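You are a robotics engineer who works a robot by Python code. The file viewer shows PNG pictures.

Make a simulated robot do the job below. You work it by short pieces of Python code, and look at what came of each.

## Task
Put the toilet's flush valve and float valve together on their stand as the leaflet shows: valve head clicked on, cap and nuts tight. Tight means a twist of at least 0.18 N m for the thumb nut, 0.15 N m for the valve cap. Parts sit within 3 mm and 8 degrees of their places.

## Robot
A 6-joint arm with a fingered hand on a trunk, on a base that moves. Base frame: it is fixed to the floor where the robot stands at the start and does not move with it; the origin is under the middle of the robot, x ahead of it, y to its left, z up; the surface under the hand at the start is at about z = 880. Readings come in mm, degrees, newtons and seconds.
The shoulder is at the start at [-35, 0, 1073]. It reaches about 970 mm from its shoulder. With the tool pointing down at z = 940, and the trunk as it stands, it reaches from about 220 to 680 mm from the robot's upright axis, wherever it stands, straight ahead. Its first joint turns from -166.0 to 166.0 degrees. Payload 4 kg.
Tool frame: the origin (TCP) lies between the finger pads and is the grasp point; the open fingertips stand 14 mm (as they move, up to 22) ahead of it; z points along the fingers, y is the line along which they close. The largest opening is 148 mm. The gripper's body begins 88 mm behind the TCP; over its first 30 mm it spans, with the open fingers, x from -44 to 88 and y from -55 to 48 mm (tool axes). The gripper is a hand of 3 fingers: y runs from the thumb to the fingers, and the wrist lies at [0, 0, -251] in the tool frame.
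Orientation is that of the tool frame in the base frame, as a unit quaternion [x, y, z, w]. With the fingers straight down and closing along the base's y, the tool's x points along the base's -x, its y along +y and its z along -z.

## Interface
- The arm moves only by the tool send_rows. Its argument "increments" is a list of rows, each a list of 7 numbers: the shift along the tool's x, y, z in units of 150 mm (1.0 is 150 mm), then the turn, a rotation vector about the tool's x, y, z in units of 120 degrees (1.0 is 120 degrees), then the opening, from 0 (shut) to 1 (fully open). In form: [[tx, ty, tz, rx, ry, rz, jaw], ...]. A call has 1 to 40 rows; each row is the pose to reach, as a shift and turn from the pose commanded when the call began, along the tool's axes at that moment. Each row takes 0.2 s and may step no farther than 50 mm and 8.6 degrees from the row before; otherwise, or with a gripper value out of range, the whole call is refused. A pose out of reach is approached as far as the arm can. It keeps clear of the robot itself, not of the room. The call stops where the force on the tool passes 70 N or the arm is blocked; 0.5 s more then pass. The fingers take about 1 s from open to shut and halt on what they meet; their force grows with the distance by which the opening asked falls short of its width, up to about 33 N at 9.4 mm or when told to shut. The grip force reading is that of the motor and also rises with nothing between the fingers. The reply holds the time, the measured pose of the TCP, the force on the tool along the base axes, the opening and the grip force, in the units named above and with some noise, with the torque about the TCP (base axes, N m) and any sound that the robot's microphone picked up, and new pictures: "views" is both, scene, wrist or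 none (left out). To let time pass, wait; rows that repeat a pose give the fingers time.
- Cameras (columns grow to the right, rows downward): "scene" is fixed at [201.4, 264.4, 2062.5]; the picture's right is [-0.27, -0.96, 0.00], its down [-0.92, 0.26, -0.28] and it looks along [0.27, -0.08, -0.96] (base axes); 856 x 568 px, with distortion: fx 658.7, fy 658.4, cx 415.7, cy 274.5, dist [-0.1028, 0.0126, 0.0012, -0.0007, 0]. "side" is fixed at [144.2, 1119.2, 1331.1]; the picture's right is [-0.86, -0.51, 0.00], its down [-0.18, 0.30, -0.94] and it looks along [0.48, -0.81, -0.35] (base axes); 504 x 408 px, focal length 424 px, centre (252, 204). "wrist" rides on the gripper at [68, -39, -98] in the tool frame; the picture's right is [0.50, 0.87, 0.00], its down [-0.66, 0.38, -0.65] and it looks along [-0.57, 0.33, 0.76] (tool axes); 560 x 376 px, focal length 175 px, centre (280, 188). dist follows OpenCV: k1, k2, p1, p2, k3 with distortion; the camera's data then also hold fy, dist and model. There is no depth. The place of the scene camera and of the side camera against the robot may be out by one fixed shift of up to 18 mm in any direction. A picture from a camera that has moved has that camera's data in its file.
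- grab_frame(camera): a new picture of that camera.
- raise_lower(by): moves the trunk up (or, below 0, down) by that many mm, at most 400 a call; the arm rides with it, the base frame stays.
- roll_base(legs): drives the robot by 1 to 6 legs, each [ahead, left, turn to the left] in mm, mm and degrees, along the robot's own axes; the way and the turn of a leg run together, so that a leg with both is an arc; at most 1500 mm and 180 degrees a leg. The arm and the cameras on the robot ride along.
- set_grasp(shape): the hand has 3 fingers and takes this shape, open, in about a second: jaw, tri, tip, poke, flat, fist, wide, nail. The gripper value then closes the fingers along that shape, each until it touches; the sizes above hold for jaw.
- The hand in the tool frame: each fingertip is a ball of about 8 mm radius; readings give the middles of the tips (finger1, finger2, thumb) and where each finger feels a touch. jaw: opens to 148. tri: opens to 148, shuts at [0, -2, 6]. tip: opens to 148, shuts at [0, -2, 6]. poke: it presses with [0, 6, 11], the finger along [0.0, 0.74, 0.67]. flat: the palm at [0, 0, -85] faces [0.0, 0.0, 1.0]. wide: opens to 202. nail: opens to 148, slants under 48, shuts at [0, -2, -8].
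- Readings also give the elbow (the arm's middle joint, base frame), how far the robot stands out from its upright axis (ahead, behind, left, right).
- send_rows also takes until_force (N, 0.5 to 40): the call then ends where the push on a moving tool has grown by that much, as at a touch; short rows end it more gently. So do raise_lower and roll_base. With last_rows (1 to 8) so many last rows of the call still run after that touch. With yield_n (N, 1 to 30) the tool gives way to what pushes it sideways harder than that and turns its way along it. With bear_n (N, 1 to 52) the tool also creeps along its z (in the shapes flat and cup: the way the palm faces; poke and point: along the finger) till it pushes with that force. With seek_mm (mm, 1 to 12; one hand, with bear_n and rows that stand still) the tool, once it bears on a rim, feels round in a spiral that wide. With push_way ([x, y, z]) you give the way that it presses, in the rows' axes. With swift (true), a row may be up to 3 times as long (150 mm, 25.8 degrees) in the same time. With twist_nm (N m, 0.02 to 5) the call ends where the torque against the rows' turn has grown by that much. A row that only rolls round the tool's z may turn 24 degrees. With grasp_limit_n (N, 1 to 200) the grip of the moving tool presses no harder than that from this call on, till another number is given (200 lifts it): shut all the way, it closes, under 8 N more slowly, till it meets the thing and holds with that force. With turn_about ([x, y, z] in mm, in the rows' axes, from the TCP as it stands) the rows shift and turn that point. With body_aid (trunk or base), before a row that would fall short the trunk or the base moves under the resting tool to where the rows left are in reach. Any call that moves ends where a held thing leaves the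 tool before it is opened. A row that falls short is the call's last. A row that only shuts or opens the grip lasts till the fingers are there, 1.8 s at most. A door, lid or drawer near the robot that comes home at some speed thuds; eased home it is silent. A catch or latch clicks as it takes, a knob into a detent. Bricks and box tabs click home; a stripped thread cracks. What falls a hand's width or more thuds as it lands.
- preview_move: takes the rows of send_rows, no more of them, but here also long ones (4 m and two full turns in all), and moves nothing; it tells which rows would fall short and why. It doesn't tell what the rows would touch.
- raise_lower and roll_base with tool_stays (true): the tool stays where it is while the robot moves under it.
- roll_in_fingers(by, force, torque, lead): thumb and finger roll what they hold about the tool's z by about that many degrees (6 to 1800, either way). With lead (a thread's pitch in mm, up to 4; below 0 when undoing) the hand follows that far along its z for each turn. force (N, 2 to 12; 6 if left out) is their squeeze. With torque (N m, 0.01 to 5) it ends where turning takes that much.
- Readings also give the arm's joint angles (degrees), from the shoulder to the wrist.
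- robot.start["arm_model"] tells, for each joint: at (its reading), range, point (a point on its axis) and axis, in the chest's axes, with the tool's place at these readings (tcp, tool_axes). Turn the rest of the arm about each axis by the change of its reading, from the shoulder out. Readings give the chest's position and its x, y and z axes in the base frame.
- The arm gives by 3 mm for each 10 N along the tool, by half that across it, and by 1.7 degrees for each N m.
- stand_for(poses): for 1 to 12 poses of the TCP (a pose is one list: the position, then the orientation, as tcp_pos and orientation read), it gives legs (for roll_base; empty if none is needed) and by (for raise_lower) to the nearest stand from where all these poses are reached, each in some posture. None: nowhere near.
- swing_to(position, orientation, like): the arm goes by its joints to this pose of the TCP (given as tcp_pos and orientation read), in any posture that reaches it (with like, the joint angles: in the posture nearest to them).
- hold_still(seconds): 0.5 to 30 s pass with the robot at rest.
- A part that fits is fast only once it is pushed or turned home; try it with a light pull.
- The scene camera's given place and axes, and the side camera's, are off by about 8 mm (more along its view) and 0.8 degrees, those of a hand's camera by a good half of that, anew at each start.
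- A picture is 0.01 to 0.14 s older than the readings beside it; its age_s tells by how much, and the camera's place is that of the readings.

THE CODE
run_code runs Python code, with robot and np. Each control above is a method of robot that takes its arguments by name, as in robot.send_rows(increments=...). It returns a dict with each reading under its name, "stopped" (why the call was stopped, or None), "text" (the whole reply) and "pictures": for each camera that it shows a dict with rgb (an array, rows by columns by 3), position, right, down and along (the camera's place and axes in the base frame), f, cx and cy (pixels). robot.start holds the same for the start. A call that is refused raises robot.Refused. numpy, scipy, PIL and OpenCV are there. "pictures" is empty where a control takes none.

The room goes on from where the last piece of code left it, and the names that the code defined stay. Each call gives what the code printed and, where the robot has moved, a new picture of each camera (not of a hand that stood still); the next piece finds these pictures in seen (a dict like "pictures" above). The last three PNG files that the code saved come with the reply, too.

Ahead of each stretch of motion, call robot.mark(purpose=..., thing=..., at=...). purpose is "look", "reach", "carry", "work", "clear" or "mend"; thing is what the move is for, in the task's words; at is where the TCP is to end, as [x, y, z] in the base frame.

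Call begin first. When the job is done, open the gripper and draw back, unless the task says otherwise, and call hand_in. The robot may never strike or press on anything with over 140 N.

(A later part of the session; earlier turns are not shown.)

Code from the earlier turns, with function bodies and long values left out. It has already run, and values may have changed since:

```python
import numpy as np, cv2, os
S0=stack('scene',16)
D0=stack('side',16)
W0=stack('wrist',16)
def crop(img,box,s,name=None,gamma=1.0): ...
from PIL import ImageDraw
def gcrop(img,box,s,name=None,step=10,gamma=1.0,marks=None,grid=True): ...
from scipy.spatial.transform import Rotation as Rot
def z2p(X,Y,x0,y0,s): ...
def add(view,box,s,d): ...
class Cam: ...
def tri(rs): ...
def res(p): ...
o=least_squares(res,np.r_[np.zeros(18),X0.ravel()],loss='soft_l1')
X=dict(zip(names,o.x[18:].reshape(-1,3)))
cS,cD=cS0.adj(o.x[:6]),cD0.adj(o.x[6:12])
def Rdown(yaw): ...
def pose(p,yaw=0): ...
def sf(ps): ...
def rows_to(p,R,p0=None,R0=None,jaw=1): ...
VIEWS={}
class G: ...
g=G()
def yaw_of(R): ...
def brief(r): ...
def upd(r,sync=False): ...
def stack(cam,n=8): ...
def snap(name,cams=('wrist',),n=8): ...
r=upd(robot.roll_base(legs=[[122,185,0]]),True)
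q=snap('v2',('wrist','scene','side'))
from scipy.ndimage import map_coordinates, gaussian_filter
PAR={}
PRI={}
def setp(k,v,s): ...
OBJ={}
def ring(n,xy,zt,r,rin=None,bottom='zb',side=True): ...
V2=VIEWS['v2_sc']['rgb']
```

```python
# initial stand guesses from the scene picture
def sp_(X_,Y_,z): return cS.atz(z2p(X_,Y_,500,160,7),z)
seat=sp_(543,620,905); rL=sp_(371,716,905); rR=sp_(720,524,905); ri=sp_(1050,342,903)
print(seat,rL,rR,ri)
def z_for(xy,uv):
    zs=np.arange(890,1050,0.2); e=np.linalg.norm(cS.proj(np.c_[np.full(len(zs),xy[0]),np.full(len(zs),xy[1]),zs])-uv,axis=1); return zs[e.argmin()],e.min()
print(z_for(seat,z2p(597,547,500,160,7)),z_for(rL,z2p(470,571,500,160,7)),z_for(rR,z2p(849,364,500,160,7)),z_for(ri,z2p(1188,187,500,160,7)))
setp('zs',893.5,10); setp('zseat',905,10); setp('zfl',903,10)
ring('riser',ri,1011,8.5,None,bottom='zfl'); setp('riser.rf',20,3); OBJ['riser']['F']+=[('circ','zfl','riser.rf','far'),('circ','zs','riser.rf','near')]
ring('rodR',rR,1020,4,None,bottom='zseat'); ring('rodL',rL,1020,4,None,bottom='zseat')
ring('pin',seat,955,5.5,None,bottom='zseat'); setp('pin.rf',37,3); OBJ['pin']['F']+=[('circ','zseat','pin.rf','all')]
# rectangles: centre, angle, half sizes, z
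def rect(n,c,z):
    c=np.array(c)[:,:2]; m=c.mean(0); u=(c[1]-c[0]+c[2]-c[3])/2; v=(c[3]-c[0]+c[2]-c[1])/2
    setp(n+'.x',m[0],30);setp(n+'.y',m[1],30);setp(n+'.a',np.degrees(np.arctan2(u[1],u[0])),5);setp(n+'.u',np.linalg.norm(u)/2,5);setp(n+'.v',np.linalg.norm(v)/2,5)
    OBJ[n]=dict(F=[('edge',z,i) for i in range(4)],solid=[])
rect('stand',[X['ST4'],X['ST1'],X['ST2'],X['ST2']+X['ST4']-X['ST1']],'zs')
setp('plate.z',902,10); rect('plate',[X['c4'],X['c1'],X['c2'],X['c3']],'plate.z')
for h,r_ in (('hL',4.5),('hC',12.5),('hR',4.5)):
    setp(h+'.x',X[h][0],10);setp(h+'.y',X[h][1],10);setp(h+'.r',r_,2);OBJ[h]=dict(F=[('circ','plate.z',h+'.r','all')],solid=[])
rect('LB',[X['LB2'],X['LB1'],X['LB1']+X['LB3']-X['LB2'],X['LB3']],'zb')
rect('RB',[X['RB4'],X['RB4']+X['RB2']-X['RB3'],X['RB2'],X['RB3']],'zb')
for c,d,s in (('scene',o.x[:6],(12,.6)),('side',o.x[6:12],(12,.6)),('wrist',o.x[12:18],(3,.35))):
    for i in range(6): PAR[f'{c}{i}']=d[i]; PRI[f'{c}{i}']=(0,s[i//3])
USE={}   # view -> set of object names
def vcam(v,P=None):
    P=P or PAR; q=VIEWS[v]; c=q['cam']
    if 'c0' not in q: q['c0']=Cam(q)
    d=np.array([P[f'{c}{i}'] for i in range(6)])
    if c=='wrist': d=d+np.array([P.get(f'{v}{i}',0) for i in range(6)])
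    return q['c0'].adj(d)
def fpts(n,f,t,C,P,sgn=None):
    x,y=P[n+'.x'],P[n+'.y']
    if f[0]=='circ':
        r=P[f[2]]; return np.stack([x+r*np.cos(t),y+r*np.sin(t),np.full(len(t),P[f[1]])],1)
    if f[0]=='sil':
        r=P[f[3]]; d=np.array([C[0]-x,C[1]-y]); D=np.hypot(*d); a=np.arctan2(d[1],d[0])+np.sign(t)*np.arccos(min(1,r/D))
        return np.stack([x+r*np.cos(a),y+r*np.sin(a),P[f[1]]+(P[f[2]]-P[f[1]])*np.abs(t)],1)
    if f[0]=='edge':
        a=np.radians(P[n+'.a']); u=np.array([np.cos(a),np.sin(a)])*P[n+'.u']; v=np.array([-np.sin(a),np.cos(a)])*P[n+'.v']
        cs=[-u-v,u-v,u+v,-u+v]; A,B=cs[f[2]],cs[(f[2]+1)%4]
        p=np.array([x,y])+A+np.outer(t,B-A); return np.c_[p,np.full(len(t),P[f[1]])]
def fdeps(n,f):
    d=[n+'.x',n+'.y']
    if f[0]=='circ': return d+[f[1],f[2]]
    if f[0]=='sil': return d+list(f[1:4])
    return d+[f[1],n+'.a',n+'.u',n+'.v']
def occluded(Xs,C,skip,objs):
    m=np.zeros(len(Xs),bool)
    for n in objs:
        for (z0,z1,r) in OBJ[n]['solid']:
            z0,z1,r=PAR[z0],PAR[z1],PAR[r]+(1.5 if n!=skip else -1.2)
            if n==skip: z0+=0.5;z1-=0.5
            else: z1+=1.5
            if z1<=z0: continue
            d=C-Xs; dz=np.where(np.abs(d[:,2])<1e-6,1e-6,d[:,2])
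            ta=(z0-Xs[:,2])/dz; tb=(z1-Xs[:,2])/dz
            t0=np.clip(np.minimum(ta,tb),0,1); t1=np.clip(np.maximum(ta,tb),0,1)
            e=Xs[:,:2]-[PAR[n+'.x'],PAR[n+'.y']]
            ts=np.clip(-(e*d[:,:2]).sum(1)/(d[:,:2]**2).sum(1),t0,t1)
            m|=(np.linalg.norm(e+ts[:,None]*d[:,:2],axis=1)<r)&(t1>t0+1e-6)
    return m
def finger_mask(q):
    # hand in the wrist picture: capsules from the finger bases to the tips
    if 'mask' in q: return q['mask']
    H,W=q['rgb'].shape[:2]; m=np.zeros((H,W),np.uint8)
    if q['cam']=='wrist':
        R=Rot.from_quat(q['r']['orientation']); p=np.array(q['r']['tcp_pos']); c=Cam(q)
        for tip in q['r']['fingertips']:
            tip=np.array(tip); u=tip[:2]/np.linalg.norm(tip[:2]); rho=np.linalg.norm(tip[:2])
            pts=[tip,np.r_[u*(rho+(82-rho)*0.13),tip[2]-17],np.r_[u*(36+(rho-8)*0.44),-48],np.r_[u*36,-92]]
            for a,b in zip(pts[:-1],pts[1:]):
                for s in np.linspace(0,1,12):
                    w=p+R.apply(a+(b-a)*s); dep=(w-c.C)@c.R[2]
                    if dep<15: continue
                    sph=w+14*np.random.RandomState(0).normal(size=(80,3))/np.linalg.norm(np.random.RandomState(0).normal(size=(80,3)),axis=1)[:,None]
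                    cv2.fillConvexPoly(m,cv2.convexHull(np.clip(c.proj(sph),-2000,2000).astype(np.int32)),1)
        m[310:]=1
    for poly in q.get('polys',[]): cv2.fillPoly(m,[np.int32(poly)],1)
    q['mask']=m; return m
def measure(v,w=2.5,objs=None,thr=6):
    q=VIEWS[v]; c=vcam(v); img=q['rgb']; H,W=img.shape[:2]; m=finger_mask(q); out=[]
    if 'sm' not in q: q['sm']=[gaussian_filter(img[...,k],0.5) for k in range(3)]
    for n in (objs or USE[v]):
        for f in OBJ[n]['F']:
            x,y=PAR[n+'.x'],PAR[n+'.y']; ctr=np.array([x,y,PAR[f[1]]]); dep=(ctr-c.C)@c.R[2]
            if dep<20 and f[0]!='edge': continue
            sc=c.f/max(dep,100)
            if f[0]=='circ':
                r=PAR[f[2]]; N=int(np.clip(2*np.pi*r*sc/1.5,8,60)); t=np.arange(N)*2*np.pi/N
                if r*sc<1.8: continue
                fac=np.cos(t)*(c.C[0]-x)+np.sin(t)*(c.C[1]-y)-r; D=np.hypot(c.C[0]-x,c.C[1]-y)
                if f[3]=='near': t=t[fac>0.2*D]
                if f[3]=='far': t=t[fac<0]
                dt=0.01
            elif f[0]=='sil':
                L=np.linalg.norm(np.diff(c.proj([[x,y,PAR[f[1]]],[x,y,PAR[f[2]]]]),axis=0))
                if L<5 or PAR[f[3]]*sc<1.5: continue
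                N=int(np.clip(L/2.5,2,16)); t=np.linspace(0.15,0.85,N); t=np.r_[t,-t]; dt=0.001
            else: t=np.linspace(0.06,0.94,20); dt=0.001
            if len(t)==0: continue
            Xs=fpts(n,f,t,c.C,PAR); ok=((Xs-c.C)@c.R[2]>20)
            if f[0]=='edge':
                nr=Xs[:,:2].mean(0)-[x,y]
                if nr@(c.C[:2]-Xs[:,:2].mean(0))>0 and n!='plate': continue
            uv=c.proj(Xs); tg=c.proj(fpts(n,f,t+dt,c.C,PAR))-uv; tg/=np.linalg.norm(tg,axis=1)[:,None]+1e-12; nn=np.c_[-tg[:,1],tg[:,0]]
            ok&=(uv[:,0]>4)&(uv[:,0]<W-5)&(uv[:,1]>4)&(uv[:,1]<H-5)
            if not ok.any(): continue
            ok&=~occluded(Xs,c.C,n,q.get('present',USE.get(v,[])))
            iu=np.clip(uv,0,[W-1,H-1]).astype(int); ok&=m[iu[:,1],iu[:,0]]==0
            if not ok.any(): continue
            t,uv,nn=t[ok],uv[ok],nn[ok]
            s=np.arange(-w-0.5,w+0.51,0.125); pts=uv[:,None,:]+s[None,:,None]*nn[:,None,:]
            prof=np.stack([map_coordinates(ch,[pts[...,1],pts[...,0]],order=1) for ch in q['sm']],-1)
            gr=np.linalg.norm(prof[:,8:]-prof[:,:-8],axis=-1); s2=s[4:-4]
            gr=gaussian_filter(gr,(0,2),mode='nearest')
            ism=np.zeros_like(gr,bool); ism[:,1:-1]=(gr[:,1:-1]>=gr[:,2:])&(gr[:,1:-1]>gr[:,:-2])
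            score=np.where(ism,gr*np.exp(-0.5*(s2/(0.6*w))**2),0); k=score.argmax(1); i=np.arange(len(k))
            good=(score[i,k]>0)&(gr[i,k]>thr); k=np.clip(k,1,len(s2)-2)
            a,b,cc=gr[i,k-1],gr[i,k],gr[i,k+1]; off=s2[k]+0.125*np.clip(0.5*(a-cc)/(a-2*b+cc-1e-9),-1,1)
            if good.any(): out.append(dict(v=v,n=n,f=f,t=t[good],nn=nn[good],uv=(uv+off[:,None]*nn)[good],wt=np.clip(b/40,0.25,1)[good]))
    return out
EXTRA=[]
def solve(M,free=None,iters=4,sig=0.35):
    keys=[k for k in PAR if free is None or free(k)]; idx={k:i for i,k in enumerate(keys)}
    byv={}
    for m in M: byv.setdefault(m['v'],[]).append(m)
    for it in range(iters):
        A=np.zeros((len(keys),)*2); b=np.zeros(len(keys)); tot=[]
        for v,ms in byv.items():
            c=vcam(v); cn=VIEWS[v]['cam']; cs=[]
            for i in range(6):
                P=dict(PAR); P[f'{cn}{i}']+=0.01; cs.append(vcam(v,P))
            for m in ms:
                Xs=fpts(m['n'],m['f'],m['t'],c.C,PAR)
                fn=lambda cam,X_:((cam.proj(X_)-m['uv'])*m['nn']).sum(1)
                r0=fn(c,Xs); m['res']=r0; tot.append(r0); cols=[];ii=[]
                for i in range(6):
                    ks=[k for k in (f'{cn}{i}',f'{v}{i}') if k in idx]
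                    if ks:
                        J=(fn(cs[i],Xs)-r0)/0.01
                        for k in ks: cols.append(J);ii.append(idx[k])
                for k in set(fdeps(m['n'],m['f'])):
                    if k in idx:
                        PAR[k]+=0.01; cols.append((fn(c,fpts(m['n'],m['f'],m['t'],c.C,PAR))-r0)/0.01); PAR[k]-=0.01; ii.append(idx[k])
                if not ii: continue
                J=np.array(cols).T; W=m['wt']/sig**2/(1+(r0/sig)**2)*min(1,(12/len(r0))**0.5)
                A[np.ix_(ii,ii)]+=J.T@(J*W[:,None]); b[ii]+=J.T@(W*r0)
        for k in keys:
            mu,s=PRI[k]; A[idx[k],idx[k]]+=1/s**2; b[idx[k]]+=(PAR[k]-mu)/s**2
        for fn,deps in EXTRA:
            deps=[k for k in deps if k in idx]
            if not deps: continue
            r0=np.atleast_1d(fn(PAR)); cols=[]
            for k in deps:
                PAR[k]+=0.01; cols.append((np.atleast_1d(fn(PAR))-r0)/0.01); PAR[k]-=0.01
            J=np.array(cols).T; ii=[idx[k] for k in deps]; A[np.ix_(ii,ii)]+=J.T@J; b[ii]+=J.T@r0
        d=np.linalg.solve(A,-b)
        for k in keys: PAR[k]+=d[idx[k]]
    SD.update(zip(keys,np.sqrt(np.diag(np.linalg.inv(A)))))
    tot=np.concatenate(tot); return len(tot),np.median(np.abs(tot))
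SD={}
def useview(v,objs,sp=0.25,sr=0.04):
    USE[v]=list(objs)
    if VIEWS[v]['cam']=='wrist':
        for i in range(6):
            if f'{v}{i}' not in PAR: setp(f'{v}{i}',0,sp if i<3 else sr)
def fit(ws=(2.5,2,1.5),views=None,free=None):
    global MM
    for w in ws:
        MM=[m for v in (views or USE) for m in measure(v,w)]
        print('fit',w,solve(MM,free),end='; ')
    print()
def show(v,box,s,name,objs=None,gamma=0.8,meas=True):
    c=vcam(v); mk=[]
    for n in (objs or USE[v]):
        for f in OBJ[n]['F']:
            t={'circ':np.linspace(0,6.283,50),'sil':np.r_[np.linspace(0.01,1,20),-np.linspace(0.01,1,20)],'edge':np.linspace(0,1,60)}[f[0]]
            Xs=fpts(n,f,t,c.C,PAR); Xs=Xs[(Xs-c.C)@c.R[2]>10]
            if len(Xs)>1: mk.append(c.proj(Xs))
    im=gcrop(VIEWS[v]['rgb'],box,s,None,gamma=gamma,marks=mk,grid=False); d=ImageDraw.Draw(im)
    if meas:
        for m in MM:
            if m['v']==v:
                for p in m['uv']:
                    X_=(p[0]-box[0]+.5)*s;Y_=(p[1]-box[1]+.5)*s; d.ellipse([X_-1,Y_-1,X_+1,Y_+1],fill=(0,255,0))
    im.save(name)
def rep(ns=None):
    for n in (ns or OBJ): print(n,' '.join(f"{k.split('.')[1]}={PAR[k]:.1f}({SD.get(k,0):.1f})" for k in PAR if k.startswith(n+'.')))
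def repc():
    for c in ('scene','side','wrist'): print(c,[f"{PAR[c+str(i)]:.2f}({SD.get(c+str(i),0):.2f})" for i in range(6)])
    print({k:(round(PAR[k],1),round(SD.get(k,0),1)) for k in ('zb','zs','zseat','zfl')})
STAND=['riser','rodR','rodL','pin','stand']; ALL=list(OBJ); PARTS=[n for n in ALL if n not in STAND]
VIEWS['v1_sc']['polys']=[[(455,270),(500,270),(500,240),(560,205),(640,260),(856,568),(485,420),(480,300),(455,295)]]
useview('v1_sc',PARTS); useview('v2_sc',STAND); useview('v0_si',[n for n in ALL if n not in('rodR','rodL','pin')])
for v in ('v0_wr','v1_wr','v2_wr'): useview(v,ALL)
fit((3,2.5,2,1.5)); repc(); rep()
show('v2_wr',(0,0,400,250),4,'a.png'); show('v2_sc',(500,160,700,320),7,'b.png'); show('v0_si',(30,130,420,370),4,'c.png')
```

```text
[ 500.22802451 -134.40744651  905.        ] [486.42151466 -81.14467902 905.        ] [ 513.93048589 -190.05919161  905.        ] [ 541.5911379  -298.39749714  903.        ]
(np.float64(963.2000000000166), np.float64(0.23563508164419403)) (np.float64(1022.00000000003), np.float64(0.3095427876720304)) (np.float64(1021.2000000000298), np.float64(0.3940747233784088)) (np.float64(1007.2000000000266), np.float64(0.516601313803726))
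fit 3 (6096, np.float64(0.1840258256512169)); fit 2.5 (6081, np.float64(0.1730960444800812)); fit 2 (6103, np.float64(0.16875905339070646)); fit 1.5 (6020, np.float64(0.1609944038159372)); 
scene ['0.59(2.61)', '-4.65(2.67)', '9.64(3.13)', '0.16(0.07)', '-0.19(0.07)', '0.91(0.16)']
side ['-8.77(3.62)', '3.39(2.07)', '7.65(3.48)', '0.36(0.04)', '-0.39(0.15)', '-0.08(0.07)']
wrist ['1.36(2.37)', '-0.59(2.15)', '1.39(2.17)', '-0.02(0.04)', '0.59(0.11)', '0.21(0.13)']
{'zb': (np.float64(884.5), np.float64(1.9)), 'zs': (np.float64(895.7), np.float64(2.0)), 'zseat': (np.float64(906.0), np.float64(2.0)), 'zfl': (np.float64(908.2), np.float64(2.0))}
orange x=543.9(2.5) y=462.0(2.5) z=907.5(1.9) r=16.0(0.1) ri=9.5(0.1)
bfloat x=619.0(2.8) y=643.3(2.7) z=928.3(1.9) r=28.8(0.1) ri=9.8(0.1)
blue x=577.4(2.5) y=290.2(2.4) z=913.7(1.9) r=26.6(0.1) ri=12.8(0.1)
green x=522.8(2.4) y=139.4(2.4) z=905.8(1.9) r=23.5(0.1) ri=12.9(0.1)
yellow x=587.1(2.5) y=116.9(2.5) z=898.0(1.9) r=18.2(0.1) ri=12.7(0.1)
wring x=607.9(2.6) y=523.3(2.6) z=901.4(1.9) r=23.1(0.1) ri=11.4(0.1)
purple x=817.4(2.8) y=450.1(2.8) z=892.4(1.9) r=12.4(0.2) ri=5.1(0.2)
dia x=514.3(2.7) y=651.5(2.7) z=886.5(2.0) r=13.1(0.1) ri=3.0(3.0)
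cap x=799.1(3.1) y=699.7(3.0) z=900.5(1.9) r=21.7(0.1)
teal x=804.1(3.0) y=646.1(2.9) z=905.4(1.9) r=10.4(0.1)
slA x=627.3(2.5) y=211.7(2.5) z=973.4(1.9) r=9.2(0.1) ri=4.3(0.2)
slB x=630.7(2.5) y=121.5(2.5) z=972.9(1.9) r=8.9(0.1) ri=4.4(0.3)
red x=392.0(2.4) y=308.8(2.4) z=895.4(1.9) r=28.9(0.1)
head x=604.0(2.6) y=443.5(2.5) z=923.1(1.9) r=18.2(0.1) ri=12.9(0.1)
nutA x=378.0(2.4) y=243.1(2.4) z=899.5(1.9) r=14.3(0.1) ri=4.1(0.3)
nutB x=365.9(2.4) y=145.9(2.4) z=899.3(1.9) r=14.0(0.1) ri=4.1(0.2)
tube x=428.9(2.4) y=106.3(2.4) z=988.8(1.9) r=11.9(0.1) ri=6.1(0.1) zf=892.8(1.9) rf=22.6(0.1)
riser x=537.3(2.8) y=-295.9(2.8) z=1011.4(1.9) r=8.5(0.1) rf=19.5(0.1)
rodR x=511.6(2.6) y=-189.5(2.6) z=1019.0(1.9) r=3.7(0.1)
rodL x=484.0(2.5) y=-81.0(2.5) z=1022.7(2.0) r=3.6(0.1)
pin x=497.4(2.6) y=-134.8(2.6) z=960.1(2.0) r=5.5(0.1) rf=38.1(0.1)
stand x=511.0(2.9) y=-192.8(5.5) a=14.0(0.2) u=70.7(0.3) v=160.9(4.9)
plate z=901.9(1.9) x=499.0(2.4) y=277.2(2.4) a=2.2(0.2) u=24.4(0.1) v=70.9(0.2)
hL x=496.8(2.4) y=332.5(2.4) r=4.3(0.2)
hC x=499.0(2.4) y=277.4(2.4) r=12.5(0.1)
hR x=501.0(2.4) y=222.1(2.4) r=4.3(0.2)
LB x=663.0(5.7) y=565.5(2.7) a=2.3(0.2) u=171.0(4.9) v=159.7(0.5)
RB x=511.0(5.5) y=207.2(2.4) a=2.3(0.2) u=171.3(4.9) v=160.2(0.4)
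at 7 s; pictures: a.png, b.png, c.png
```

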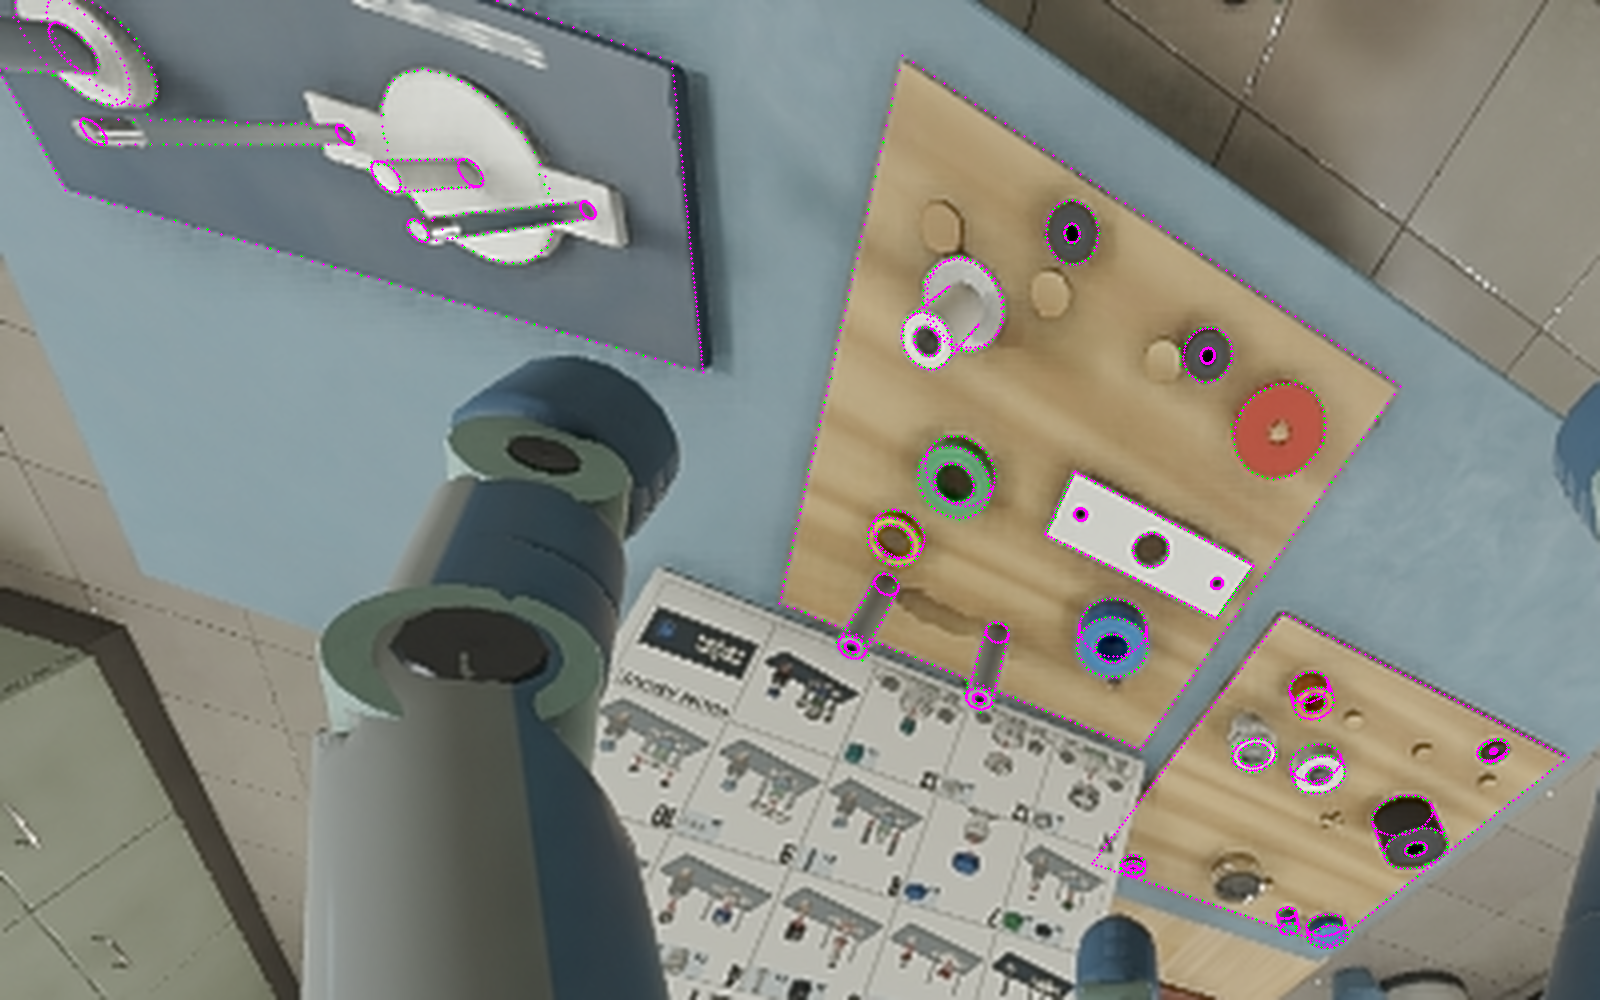

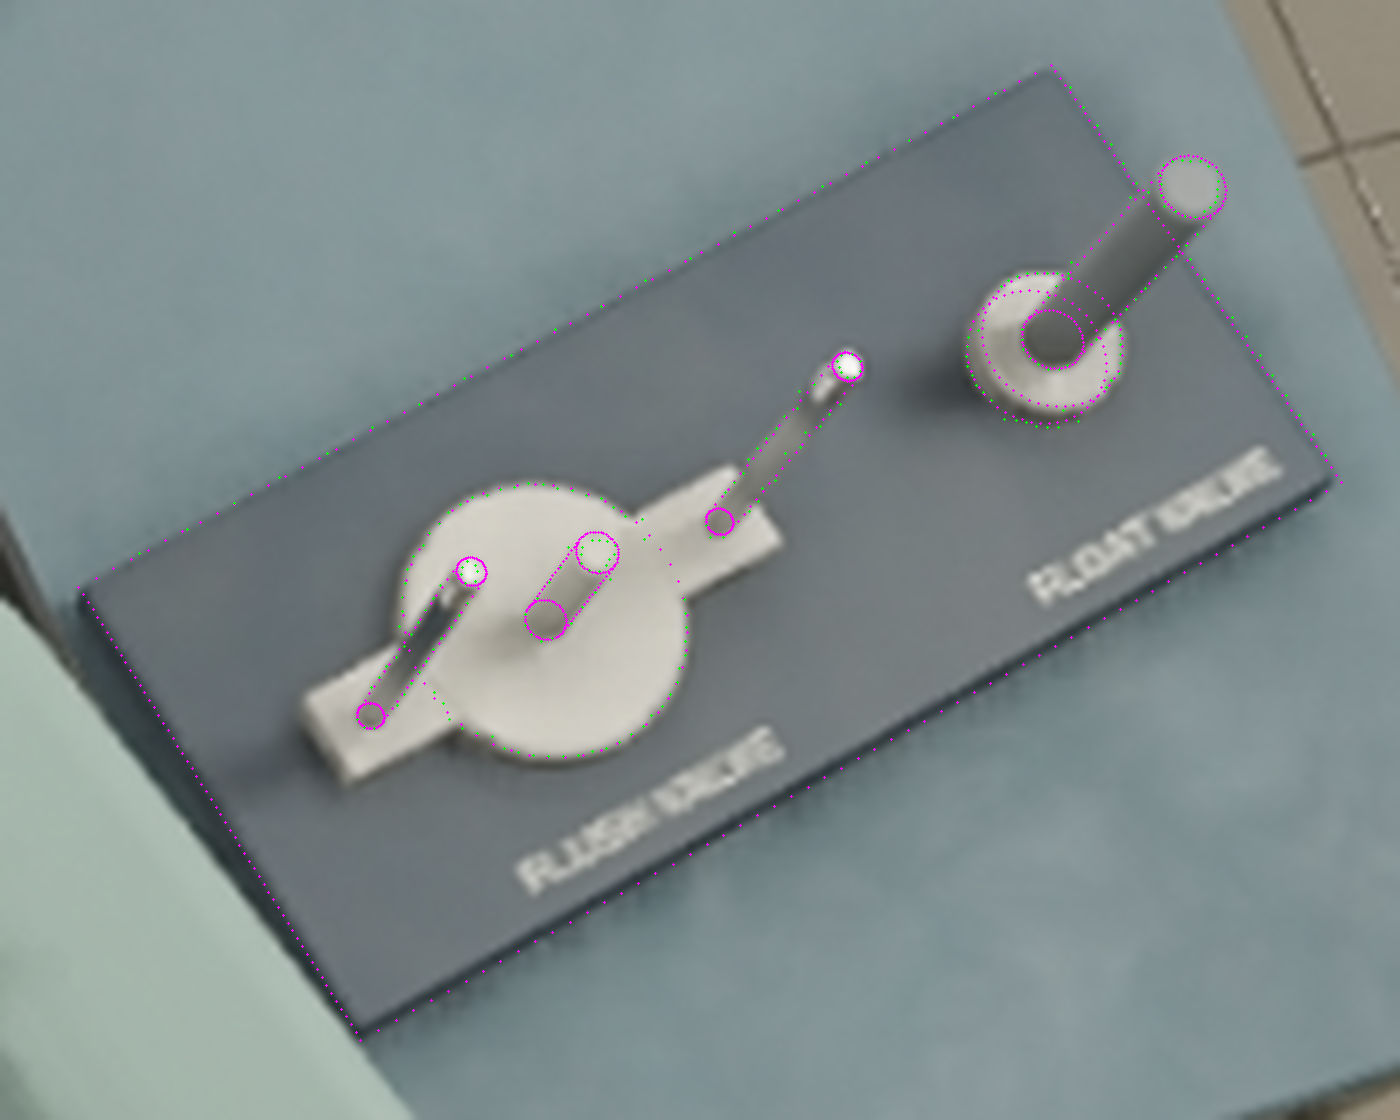

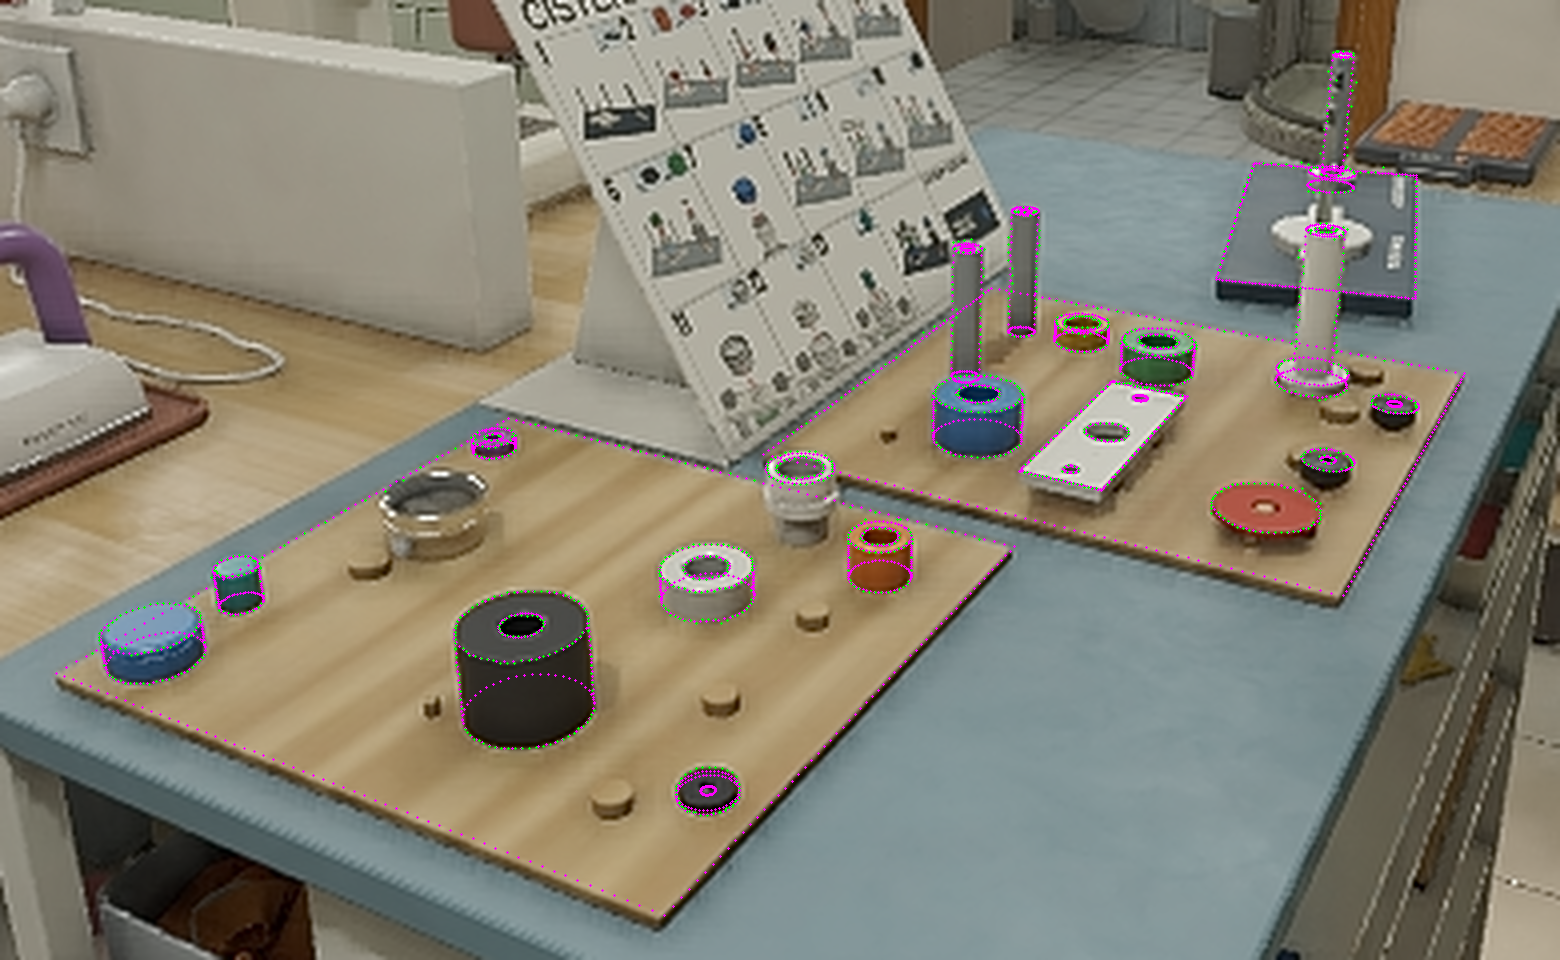

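```python
def xy(n): return np.array([PAR[n+'.x'],PAR[n+'.y']])
def P3(n,z): return np.r_[xy(n),z]
def cur_yaw():
    y=yaw_of(g.R)[0]; ref=getattr(g,'yaw',0); return y+360*np.round((ref-y)/360)
def plan(wps,vmax=44,acc=13,blend=60,vend=3):
    # wps: (p,yaw,width_mm[,blend]); smooth path with rounded corners
    K=5.6
    pts=[np.r_[g.P,cur_yaw()*K,g.jaw*148]]+[np.r_[np.array(w[0],float),w[1]*K,w[2]] for w in wps]
    bl=[0]+[(w[3] if len(w)>3 else blend) for w in wps]
    nrm=lambda d: max(np.linalg.norm(d[:3]),abs(d[3]),1e-6)
    path=[pts[0]]
    for i in range(1,len(pts)-1):
        a,b,c=pts[i-1],pts[i],pts[i+1]; la,lc=nrm(a-b),nrm(c-b)
        A=b+(a-b)*min(bl[i]/la,0.5 if i>1 else 0.9); C=b+(c-b)*min(bl[i]/lc,0.5 if i<len(pts)-2 else 0.9)
        for s in np.linspace(0,1,20): path.append((1-s)**2*A+2*s*(1-s)*b+s*s*C)
    path.append(pts[-1]); path=np.array(path)
    s=np.r_[0,np.cumsum([nrm(d) for d in np.diff(path,axis=0)])]; L=s[-1]
    N=1
    while True:
        k=np.arange(N); v=np.minimum(np.minimum(acc*(k+0.7),vend+acc*0.8*(N-1-k)),vmax)
        if v.sum()>=L or N>=200: break
        N+=1
    ss=np.cumsum(v)/v.sum()*L
    out=np.stack([np.interp(ss,s,path[:,j]) for j in range(5)],1)
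    return [(o_[:3],Rdown(o_[3]/K),o_[4]/148,o_[3]/K) for o_ in out]
def torows(poses): return [[float(v) for v in rows_to(p[0],p[1],g.P,g.R,min(1,max(0,p[2])))] for p in poses]
def send(poses,quiet=False,sync=False,**k):
    r=robot.send_rows(increments=torows(poses),views='none',**k)
    g.jaw=min(1,max(0,poses[-1][2]))
    if r['stopped'] or sync: upd(r,True)
    else: upd(r); g.P,g.R=np.array(poses[-1][0],float),poses[-1][1]
    if len(poses[-1])>3 and not r['stopped']: g.yaw=poses[-1][3]
    else: g.yaw=cur_yaw()
    if not quiet: brief(r)
    return r
def go(wps,check=True,pk={},**k):
    ps=plan(wps,**pk); assert len(ps)<=40,len(ps)
    if check:
        t=robot.preview_move(increments=torows(ps))['text']
        if not t.startswith('every row'): raise RuntimeError(t)
    return send(ps,**k)
robot.mark(purpose='reach',thing='orange collar of the float valve',at=[544,462,906])
go([(P3('orange',1050),10,75,90),(P3('orange',955),13,58)])
print(g.P)
q=snap('v3',('wrist','scene','side')); print(q['Cs'][[0,-1]])
```

```text
t=10.7 p=[545.8, 459.3, 956.0] ypr=[12.74, 0.11, -0.01] F=[-0.7, -0.4, -0.9] T=[0.03, -0.02, -0.02] w=58.8 gf=0.0 stop=None
   tips [[31.5, 18.1, 5.8], [-31.1, 17.7, 4.2], [-0.4, -37.2, 5.9]] j [-36.8, 45.5, 0.0, 71.7, -4.2, 58.1, -64.0] {"joints allow a turn about the tool's z of": [230.0, -100.0], 'stops so far': 1}
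[543.88682074 461.97975786 955.        ]
[[ 486.6  408.3 1053.5]
 [ 486.6  408.3 1053.5]]
at 11 s; pictures: scene, wrist, side
```

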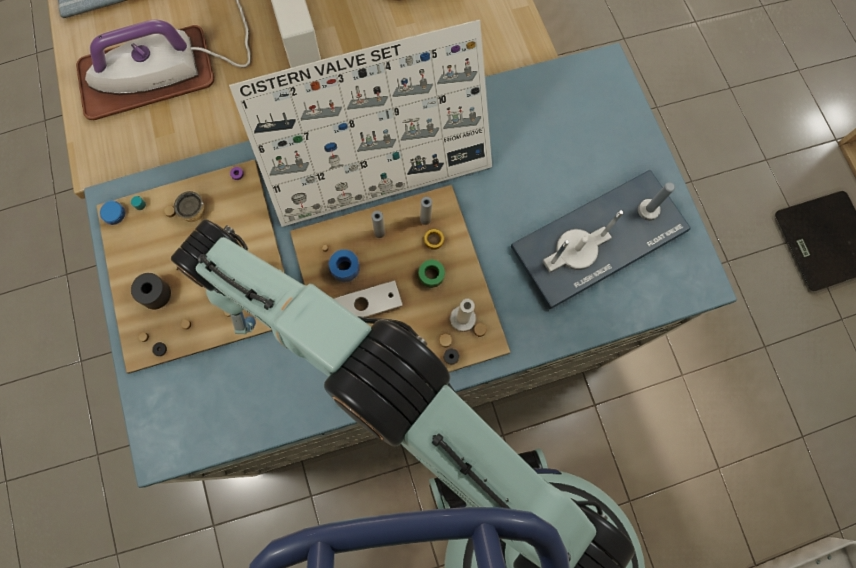

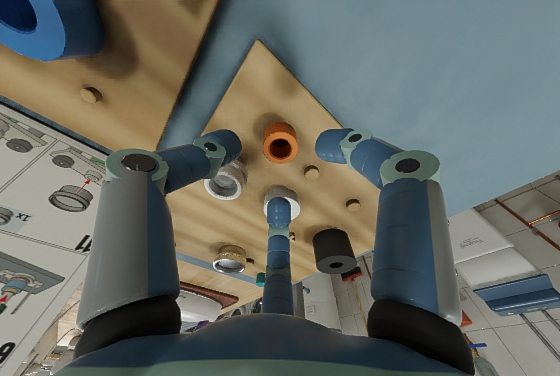

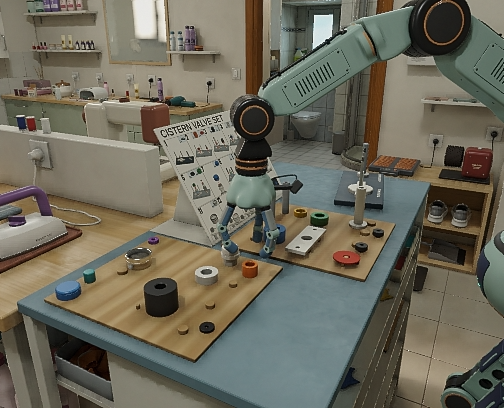

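```python
print(robot.preview_move(increments=[[0,0,0,0,0,0,g.jaw]])['text'])
gcrop(VIEWS['v3_si']['rgb'],(200,150,320,290),9,'a.png',gamma=0.8)
gcrop(VIEWS['v3_wr']['rgb'],(90,90,450,320),4.3,'b.png',gamma=0.8,step=20)
gcrop(VIEWS['v3_wr']['rgb'],(0,90,140,330),6,'c.png',gamma=0.7,grid=False)
for v in VIEWS:
    if v.endswith('wr'):
        q=VIEWS[v]; R=Rot.from_quat(q['r']['orientation']); c=Cam(q)
        print(v,np.round(R.inv().apply(c.C-q['r']['tcp_pos']),2),np.round(R.inv().apply(c.R),4).tolist())
print(g.r['text'])
```

```text
every row is in reach
fingertips at the last pose, as now bent (base frame): [[509.0, 473.0, 948.0], [570.0, 487.0, 949.0], [552.0, 426.0, 948.0]]
v0_wr [ 70.6 -38.5 -97.6] [[0.4996, 0.8662, 0.0001], [-0.6552, 0.378, -0.6541], [-0.5667, 0.3267, 0.7564]]
v1_wr [ 69.3 -39.8 -97.1] [[0.4986, 0.8668, 0.0013], [-0.6552, 0.3778, -0.6542], [-0.5676, 0.3254, 0.7563]]
v2_wr [ 69.21 -39.1  -97.58] [[0.5005, 0.8657, 0.0003], [-0.6555, 0.3792, -0.6531], [-0.5655, 0.3267, 0.7573]]
v3_wr [ 69.19 -36.66 -97.37] [[0.5005, 0.8657, -0.0006], [-0.6561, 0.3789, -0.6526], [-0.5648, 0.3271, 0.7577]]
time: 10.7
tcp_pos: [545.8, 459.3, 956.0]
orientation: [-0.111, 0.994, 0.0, -0.001]
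ft_force: [-0.7, -0.4, -0.9]
wrist_torque: [0.03, -0.02, -0.02]
width: 58.8
gripper_force: 0.0
shape: jaw
fingertips: [[31.5, 18.1, 5.8], [-31.1, 17.7, 4.2], [-0.4, -37.2, 5.9]]
joint angles: [-36.8, 45.5, 0.0, 71.7, -4.2, 58.1, -64.0]
elbow: [299.6, 268.3, 1357.4]
joints allow a turn about the tool's z of: [230.0, -100.0]
trunk travel left (down, up): [-295.0, 21.0]
robot x, y, heading: [60.2, 88.9, 0.1]
stands out: [547.0, 260.0, 427.0, 260.0]
chest position: [12.0, 91.3, 1151.3]
chest axes: [[0.9944, 0.0, -0.106], [0.0, 1.0, 0.0], [0.106, 0.0, 0.9944]]
stops so far: 1
at 11 s; pictures: scene, wrist, side, a.png, b.png, c.png
```

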